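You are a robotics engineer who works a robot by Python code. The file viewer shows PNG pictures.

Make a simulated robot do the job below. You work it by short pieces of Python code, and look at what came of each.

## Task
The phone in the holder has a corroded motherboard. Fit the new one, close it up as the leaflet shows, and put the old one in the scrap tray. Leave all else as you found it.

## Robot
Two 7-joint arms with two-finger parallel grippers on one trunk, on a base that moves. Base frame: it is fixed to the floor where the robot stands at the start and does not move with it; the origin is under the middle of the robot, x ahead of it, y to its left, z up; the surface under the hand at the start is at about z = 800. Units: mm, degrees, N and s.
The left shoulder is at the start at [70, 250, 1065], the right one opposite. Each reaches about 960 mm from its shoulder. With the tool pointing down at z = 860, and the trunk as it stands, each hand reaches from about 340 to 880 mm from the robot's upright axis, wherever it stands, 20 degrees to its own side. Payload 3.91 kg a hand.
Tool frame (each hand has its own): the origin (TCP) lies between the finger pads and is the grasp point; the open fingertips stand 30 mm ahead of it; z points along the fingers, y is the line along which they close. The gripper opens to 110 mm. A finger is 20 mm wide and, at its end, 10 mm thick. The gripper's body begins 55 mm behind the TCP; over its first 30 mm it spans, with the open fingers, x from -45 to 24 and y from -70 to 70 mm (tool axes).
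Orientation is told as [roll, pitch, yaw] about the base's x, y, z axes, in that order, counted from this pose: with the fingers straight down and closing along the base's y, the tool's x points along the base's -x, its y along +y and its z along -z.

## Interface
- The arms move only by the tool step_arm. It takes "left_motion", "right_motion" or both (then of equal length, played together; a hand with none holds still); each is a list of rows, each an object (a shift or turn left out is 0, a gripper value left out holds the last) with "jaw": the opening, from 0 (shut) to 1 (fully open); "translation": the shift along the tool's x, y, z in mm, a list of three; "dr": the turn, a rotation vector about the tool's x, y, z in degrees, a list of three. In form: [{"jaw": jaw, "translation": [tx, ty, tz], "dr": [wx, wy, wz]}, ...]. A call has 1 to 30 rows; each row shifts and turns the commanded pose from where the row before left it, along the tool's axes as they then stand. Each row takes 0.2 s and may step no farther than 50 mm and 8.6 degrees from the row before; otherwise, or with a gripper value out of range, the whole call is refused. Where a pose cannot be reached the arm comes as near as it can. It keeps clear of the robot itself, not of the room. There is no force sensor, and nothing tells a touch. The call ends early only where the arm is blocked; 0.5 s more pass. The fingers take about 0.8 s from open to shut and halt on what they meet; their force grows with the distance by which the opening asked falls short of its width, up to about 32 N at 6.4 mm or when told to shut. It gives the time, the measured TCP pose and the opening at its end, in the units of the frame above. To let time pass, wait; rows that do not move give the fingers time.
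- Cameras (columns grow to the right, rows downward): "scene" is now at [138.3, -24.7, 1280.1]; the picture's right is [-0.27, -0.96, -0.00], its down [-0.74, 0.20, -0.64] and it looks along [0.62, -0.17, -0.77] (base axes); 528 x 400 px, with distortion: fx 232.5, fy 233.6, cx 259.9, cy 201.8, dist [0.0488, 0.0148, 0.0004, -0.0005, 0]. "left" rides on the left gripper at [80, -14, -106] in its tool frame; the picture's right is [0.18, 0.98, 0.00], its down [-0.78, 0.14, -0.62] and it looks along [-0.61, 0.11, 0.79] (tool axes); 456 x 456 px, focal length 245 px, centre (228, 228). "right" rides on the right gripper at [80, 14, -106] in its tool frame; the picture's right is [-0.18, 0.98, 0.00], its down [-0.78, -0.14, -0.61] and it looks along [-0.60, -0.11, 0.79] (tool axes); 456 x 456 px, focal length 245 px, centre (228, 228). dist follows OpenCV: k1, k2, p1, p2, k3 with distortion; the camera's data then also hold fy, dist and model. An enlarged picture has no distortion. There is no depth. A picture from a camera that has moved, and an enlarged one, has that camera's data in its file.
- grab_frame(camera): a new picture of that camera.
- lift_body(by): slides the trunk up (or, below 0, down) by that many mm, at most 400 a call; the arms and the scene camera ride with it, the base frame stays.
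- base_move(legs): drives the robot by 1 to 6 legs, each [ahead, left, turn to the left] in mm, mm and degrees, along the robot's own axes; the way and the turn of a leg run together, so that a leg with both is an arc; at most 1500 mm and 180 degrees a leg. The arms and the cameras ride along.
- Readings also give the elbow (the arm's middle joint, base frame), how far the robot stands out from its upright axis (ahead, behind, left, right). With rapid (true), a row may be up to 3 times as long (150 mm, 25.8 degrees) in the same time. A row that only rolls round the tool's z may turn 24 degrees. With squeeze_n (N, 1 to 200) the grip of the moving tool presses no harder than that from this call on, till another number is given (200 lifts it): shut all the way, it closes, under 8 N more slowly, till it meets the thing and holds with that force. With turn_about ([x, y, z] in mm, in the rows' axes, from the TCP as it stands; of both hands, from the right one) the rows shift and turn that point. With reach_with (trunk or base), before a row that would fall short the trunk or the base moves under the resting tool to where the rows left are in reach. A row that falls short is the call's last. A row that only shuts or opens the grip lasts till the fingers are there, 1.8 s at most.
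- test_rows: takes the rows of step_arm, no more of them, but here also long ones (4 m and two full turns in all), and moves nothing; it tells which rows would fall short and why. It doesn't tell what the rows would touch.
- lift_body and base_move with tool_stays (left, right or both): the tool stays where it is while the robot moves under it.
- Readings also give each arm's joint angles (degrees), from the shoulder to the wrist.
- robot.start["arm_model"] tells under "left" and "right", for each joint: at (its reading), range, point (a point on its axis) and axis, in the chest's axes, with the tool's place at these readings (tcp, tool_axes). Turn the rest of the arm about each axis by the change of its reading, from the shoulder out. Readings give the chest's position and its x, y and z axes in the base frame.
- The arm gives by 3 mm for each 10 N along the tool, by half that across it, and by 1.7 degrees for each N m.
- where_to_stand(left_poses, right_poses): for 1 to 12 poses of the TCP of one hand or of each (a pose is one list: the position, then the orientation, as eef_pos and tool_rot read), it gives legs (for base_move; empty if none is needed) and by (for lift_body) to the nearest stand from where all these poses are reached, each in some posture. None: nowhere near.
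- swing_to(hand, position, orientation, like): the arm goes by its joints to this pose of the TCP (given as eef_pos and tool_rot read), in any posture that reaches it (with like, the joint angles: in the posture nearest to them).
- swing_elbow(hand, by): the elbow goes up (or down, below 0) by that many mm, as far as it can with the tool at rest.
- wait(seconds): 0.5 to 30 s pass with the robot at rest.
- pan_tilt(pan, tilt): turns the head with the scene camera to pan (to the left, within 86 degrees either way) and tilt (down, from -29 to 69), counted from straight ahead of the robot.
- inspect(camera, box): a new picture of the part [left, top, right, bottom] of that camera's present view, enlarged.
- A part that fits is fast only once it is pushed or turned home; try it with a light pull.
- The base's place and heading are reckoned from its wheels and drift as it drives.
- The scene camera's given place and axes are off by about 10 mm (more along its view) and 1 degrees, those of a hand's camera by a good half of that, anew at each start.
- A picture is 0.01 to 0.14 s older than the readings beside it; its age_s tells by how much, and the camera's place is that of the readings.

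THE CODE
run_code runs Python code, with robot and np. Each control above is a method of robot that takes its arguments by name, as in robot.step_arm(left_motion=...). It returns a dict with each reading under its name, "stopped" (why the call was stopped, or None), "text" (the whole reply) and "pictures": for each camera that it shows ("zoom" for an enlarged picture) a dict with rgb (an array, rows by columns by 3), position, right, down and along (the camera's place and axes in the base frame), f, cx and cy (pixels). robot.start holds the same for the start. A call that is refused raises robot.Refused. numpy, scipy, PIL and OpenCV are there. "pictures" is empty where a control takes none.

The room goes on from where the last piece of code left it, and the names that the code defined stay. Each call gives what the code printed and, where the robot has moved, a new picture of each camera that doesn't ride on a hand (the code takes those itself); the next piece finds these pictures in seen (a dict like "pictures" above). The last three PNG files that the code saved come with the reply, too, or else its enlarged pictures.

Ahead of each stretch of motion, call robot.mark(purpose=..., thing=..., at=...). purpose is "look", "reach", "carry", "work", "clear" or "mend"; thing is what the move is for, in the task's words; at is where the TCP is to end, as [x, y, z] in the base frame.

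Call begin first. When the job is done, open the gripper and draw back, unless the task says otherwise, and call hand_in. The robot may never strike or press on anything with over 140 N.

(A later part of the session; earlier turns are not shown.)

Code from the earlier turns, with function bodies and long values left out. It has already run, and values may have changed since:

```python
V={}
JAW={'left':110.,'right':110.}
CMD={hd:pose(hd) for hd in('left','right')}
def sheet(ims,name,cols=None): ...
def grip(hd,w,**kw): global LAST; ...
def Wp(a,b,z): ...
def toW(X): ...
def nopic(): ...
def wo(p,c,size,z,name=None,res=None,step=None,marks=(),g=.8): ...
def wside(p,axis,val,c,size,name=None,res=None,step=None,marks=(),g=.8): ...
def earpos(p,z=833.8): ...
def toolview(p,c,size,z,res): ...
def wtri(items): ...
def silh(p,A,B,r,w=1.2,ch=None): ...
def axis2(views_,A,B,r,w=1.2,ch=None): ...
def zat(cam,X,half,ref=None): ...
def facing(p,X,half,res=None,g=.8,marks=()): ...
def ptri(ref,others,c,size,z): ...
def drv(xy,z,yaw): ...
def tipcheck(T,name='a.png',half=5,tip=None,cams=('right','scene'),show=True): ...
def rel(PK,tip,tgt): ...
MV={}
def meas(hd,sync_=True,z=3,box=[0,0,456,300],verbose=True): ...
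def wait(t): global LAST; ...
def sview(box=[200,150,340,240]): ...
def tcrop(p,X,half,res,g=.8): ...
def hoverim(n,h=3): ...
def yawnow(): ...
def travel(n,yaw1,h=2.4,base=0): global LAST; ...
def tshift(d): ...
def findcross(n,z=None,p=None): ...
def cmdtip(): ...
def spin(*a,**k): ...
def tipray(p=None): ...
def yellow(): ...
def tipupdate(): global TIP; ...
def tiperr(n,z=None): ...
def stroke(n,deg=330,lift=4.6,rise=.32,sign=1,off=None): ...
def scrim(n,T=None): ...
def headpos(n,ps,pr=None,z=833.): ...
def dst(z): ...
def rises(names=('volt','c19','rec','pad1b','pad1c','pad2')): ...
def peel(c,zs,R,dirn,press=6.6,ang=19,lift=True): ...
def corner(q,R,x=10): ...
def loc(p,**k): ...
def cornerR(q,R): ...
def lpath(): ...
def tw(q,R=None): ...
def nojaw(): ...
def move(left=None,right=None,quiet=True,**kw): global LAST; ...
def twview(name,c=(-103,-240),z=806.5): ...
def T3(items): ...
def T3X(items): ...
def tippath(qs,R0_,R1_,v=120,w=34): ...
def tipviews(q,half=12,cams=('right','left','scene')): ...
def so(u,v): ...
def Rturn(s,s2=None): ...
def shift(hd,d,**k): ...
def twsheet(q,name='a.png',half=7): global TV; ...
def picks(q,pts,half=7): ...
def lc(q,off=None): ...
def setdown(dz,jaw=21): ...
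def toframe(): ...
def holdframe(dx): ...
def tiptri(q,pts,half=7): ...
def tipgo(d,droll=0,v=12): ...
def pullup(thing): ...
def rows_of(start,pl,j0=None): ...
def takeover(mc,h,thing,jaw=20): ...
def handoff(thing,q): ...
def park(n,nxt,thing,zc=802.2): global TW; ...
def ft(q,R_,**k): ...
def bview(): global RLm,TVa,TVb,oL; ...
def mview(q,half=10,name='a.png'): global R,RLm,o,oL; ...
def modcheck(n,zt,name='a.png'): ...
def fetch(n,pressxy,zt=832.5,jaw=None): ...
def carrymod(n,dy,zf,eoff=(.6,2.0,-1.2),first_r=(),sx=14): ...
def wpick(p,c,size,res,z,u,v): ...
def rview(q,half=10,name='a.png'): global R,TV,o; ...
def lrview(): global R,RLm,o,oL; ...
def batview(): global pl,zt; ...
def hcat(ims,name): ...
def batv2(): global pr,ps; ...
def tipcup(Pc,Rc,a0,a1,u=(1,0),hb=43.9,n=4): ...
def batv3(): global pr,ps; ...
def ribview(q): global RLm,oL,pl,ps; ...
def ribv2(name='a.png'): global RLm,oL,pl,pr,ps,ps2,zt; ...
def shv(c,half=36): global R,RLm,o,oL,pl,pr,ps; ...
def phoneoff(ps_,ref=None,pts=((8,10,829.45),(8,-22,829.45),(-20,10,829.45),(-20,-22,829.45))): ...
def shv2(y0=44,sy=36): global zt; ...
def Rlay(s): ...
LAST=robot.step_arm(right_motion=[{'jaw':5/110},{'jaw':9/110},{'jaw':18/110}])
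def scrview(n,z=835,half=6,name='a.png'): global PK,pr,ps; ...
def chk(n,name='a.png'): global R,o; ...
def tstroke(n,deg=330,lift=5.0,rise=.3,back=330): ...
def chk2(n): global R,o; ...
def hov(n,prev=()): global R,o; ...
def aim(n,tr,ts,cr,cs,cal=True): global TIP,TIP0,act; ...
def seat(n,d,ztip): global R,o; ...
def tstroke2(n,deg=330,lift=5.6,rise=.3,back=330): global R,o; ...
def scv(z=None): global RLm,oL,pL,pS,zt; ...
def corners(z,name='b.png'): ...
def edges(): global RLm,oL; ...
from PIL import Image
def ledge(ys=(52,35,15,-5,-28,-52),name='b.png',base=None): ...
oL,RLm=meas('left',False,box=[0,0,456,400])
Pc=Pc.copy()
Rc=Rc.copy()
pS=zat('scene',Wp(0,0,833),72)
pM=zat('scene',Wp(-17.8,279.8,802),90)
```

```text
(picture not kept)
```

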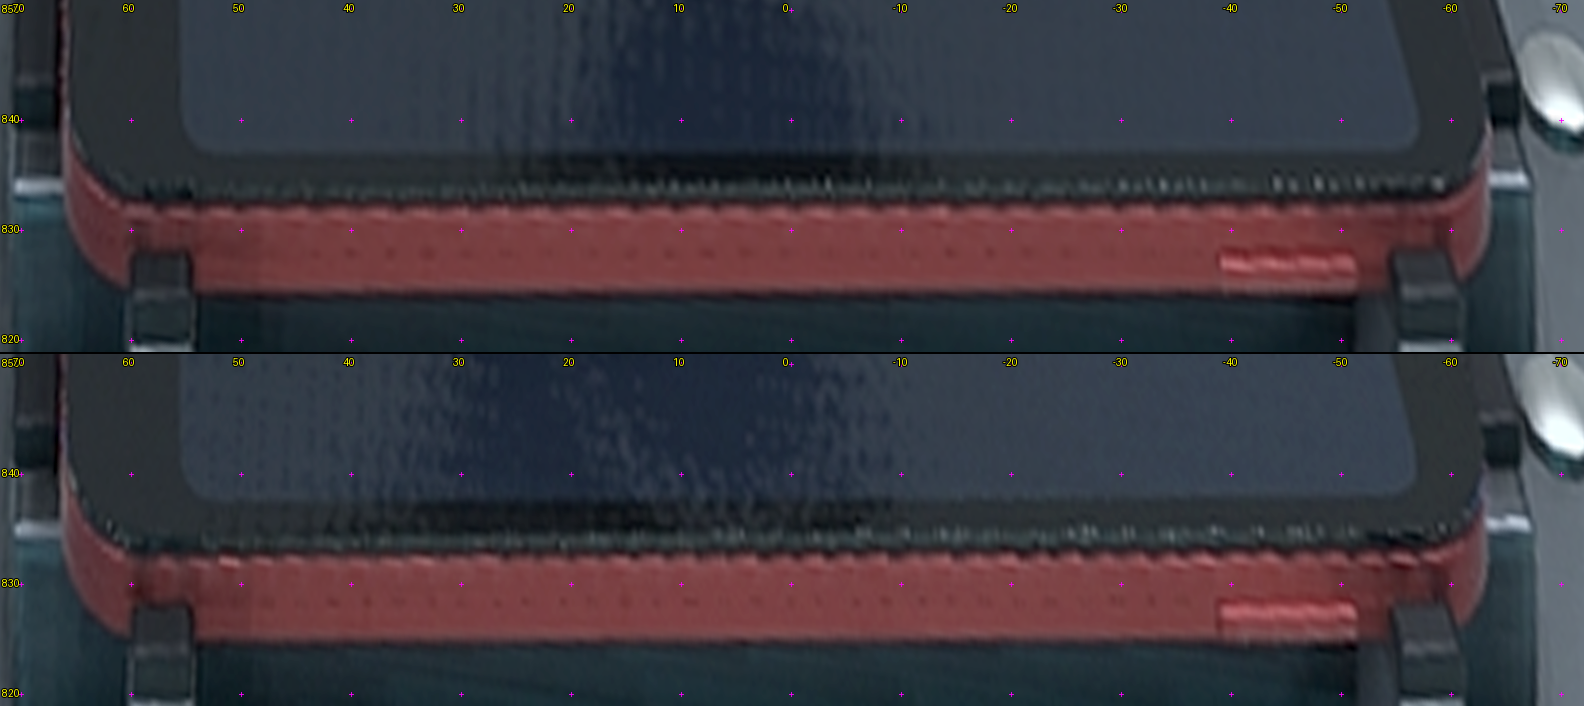

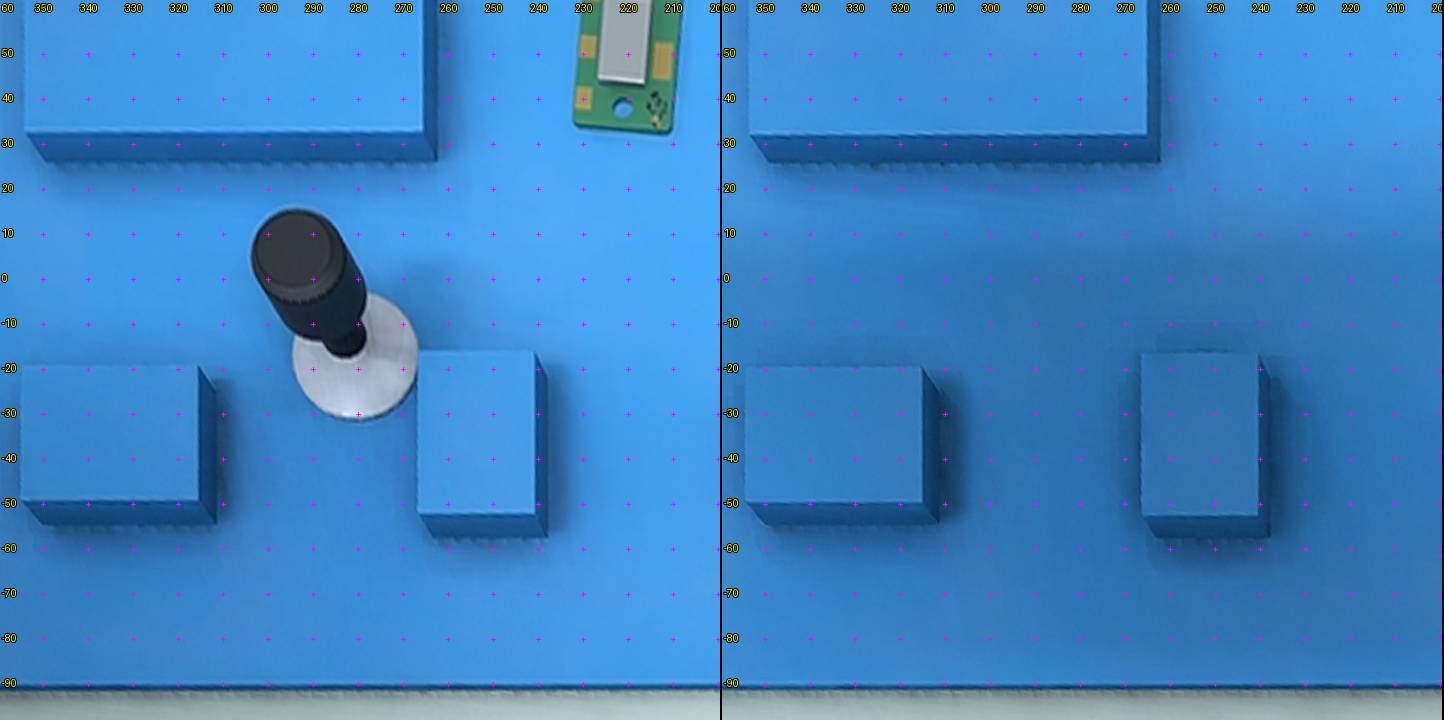

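```python
tgt=np.array([-16,281.5,842.6]);e=np.array([1.0,-2.7,2.0])
robot.mark(purpose='carry',thing='suction cup',at=[float(v) for v in Wp(*tgt)])
move(left=[dict(p=Wp(-4,80,900),R=Rc,v=130),dict(p=Wp(-14,250,885),v=170),dict(p=Wp(*(tgt-e+[0,-2,26])),v=110),dict(p=Wp(*(tgt-e+[0,0,11])),v=50)])
print(toW(LAST['left_eef_pos']) if 'left_eef_pos' in LAST else list(LAST.keys()))
sview([100,150,340,260]);pM=zat('scene',Wp(-17.8,279.8,815),50);pM['delta']=MV['scene']['delta']
pl=robot.grab_frame(camera='left')['pictures']['left'];nopic()
hcat([wo(V['s0'],(-10,283),(90,90),801.6,res=8),wo(pM,(-10,283),(90,90),812.6,res=8)],'b.png')
Image.fromarray(pl['rgb']).resize((912,912),Image.BICUBIC).save('a.png')
oL,RLm=meas('left',False,box=[0,0,456,400])
```

```text
[-16.22 281.92 854.5 ]
meas left [-17.45 282.83 855.32] err [-0.45 -1.37  3.72] [ 0.05  0.03 -0.06]
at 891 s; pictures: scene, z.png, b.png, a.png
```

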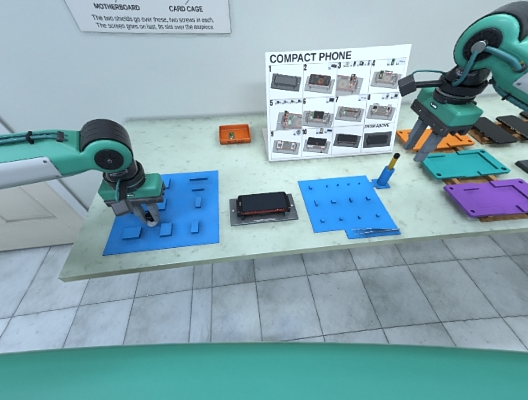

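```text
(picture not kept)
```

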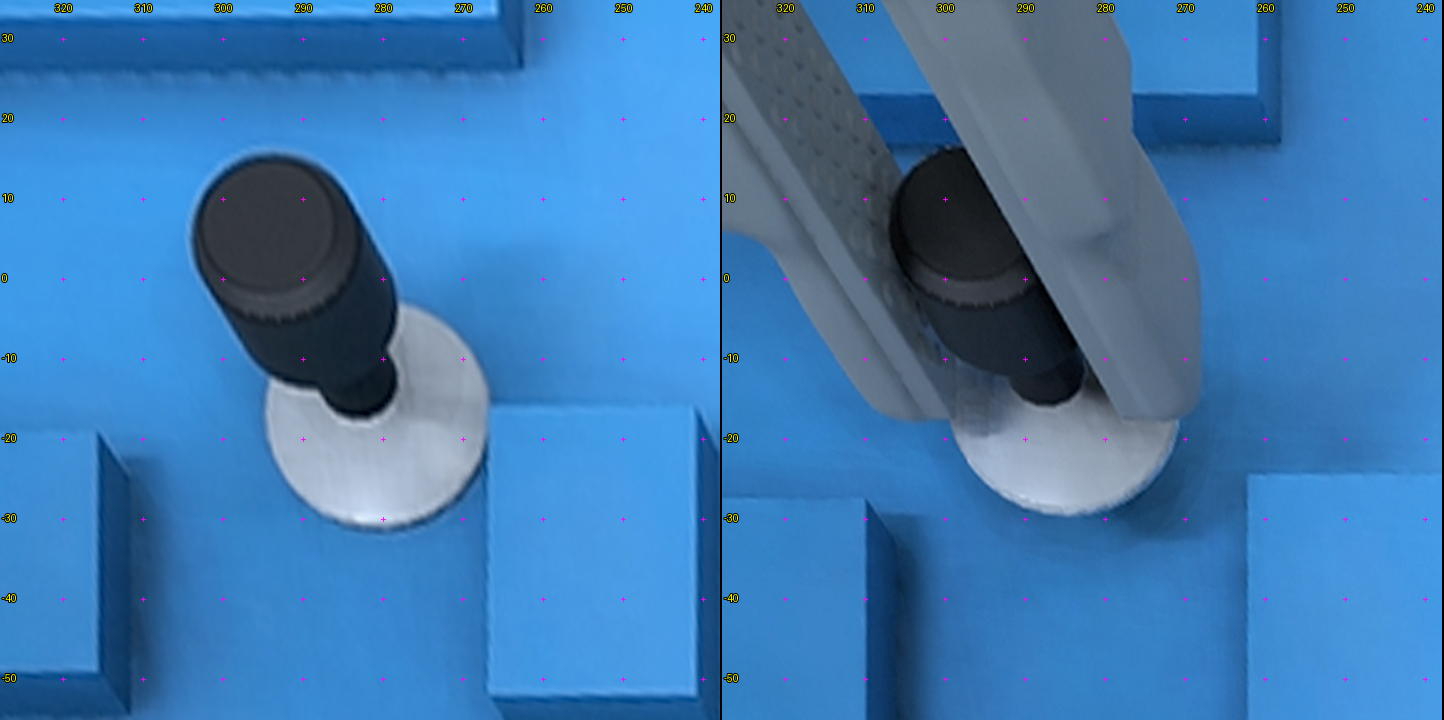

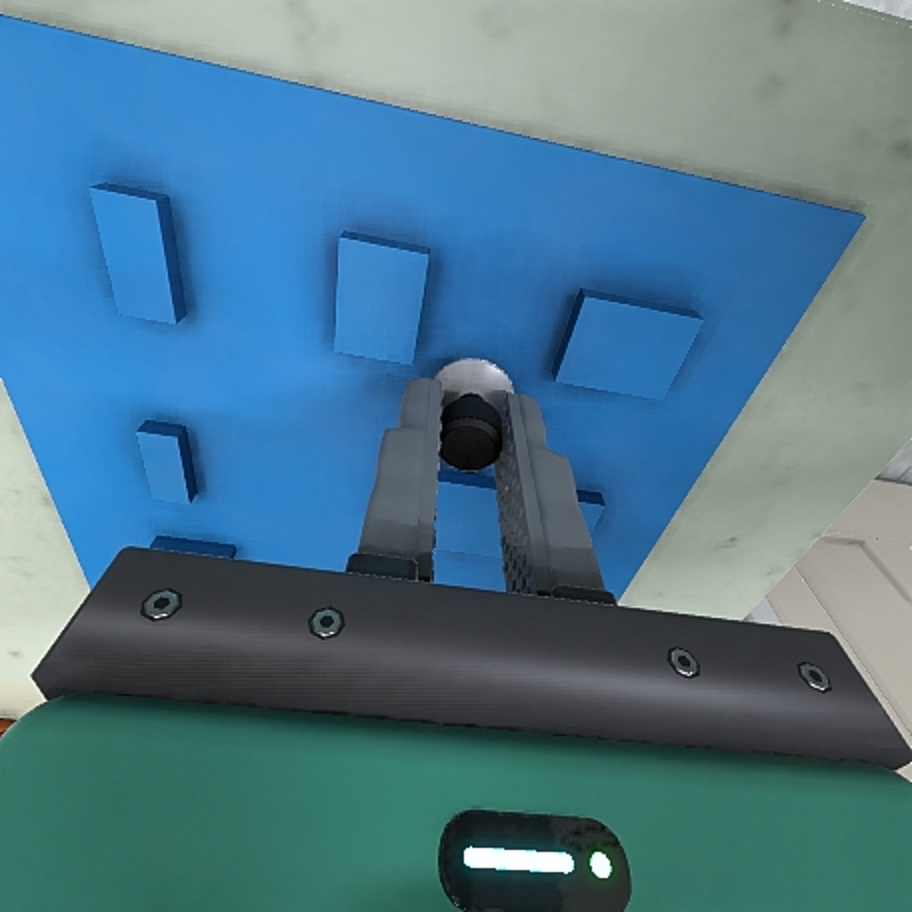

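```python
robot.mark(purpose='carry',thing='suction cup',at=[float(v) for v in Wp(-17.4,282,842.6)])
move(left=[shift('left',(0,-0.8,-12.7),v=22)])
oL,RLm=meas('left',False,box=[0,0,456,400])
if abs(toW(oL)[2]-842.6)<1.0:
    robot.mark(purpose='clear',thing='suction cup',at=[float(v) for v in Wp(-50,300,960)])
    grip('left',38)
    move(left=[shift('left',(0,0,35),v=70),dict(p=Wp(-50,300,958),jaw=50,v=150)])
sview([100,150,340,260]);pM=zat('scene',Wp(-17.8,279.8,815),50);pM['delta']=MV['scene']['delta'];nopic()
hcat([wo(V['s0'],(-10,283),(90,90),801.6,res=8),wo(pM,(-10,283),(90,90),801.6,res=8)],'b.png')
```

```text
meas left [-15.64 283.16 842.58] err [ 1.36 -0.24  3.68] [ 0.06 -0.06  0.07]
left at [473.97  49.64 840.15] rpy [0.11 0.09 7.08] err [ 0.62 -2.14  1.25] [0.1  0.1  0.08] | read-cam [0.08 0.02 1.4 ] w 37.7 q [83, 58, -92, 123, 82, -85, 72]
at 895 s; pictures: scene, z.png, b.png
```

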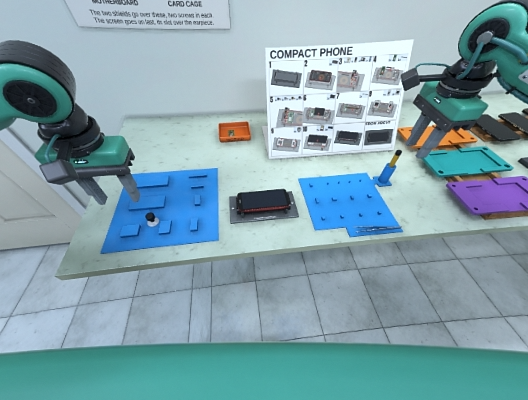

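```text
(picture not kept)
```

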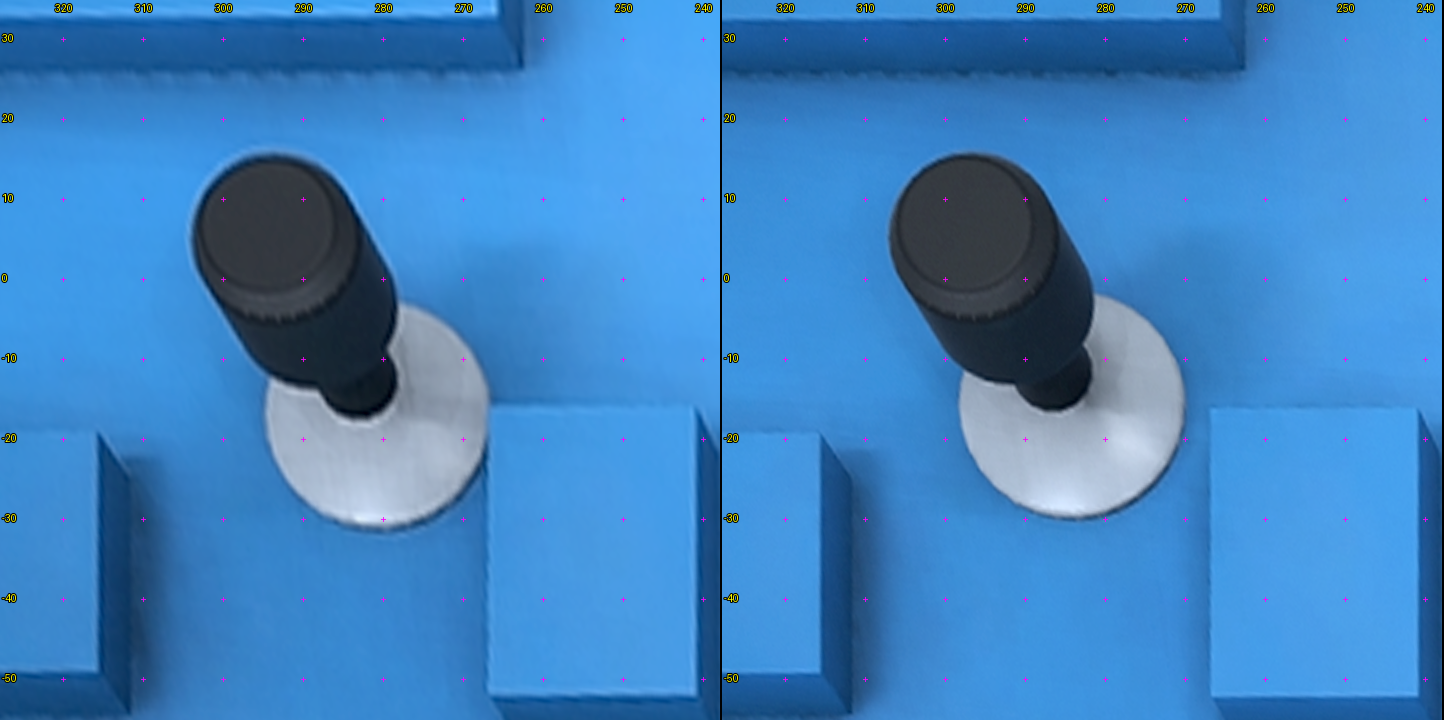

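```python
ims=[]
for box in ([222,178,306,232],[208,112,262,150],[295,140,415,245],[95,160,225,260]):
    r=robot.inspect(camera='scene',box=box);ims.append(np.array(Image.fromarray(r['pictures']['zoom']['rgb']).resize((792,600),Image.BICUBIC)))
Image.fromarray(np.vstack([np.hstack(ims[:2]),np.hstack(ims[2:])])).save('a.png')
r=robot.grab_frame(camera='scene');im=r['pictures']['scene']['rgb']
a=Image.fromarray(im).resize((1056,800),Image.BICUBIC);b=Image.fromarray(robot.start['pictures']['scene']['rgb']).resize((1056,800),Image.BICUBIC)
Image.fromarray(np.hstack([np.array(b),np.array(a)])).save('b.png')
print(r['text'][:1500])
```

```text
taken
at 895 s; pictures: a.png
```

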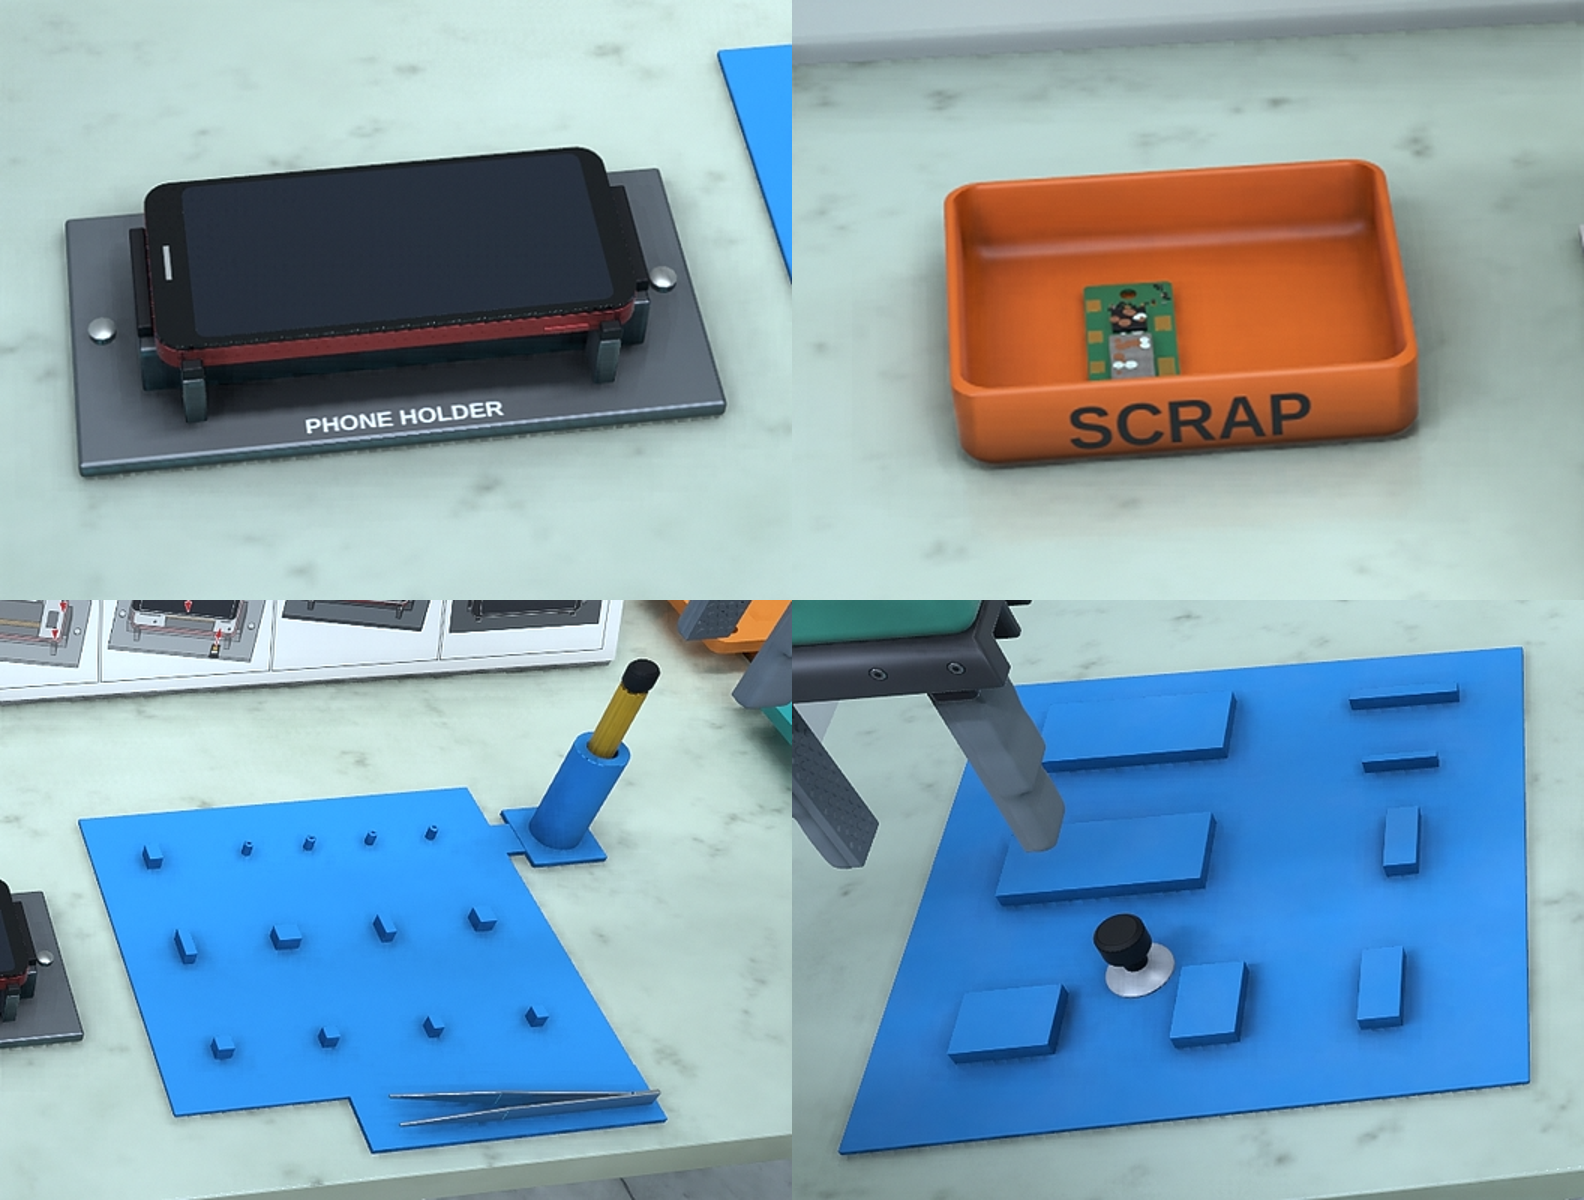

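View b.png

```text
The path b.png is not an absolute path, it should start with `/`. Maybe you meant /b.png?
```

```python
a=Image.fromarray(im).resize((924,700),Image.BICUBIC);b=Image.fromarray(robot.start['pictures']['scene']['rgb']).resize((924,700),Image.BICUBIC)
Image.fromarray(np.hstack([np.array(b),np.array(a)])).save('c.png')
for hd in ('left','right'): print(hd,toW(LAST[hd+'_eef_pos']),JAW[hd])
```

```text
left [-49.54 297.41 960.9 ] 50.0
right [   5.37 -352.84  982.6 ] 34.0
at 895 s; pictures: c.png
```

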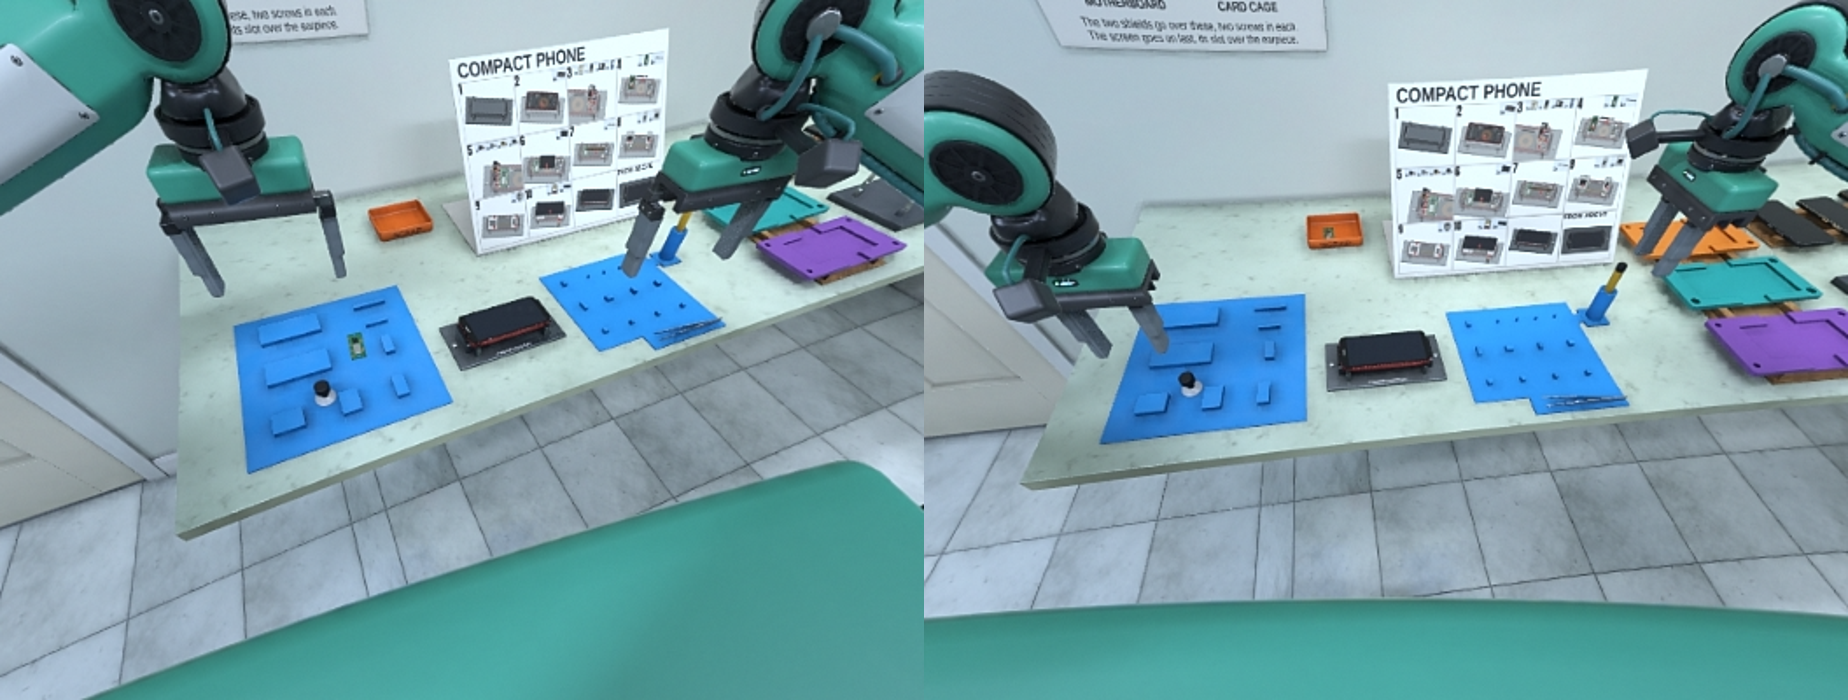

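Request:
hand_in()

```text
Handed in.
```

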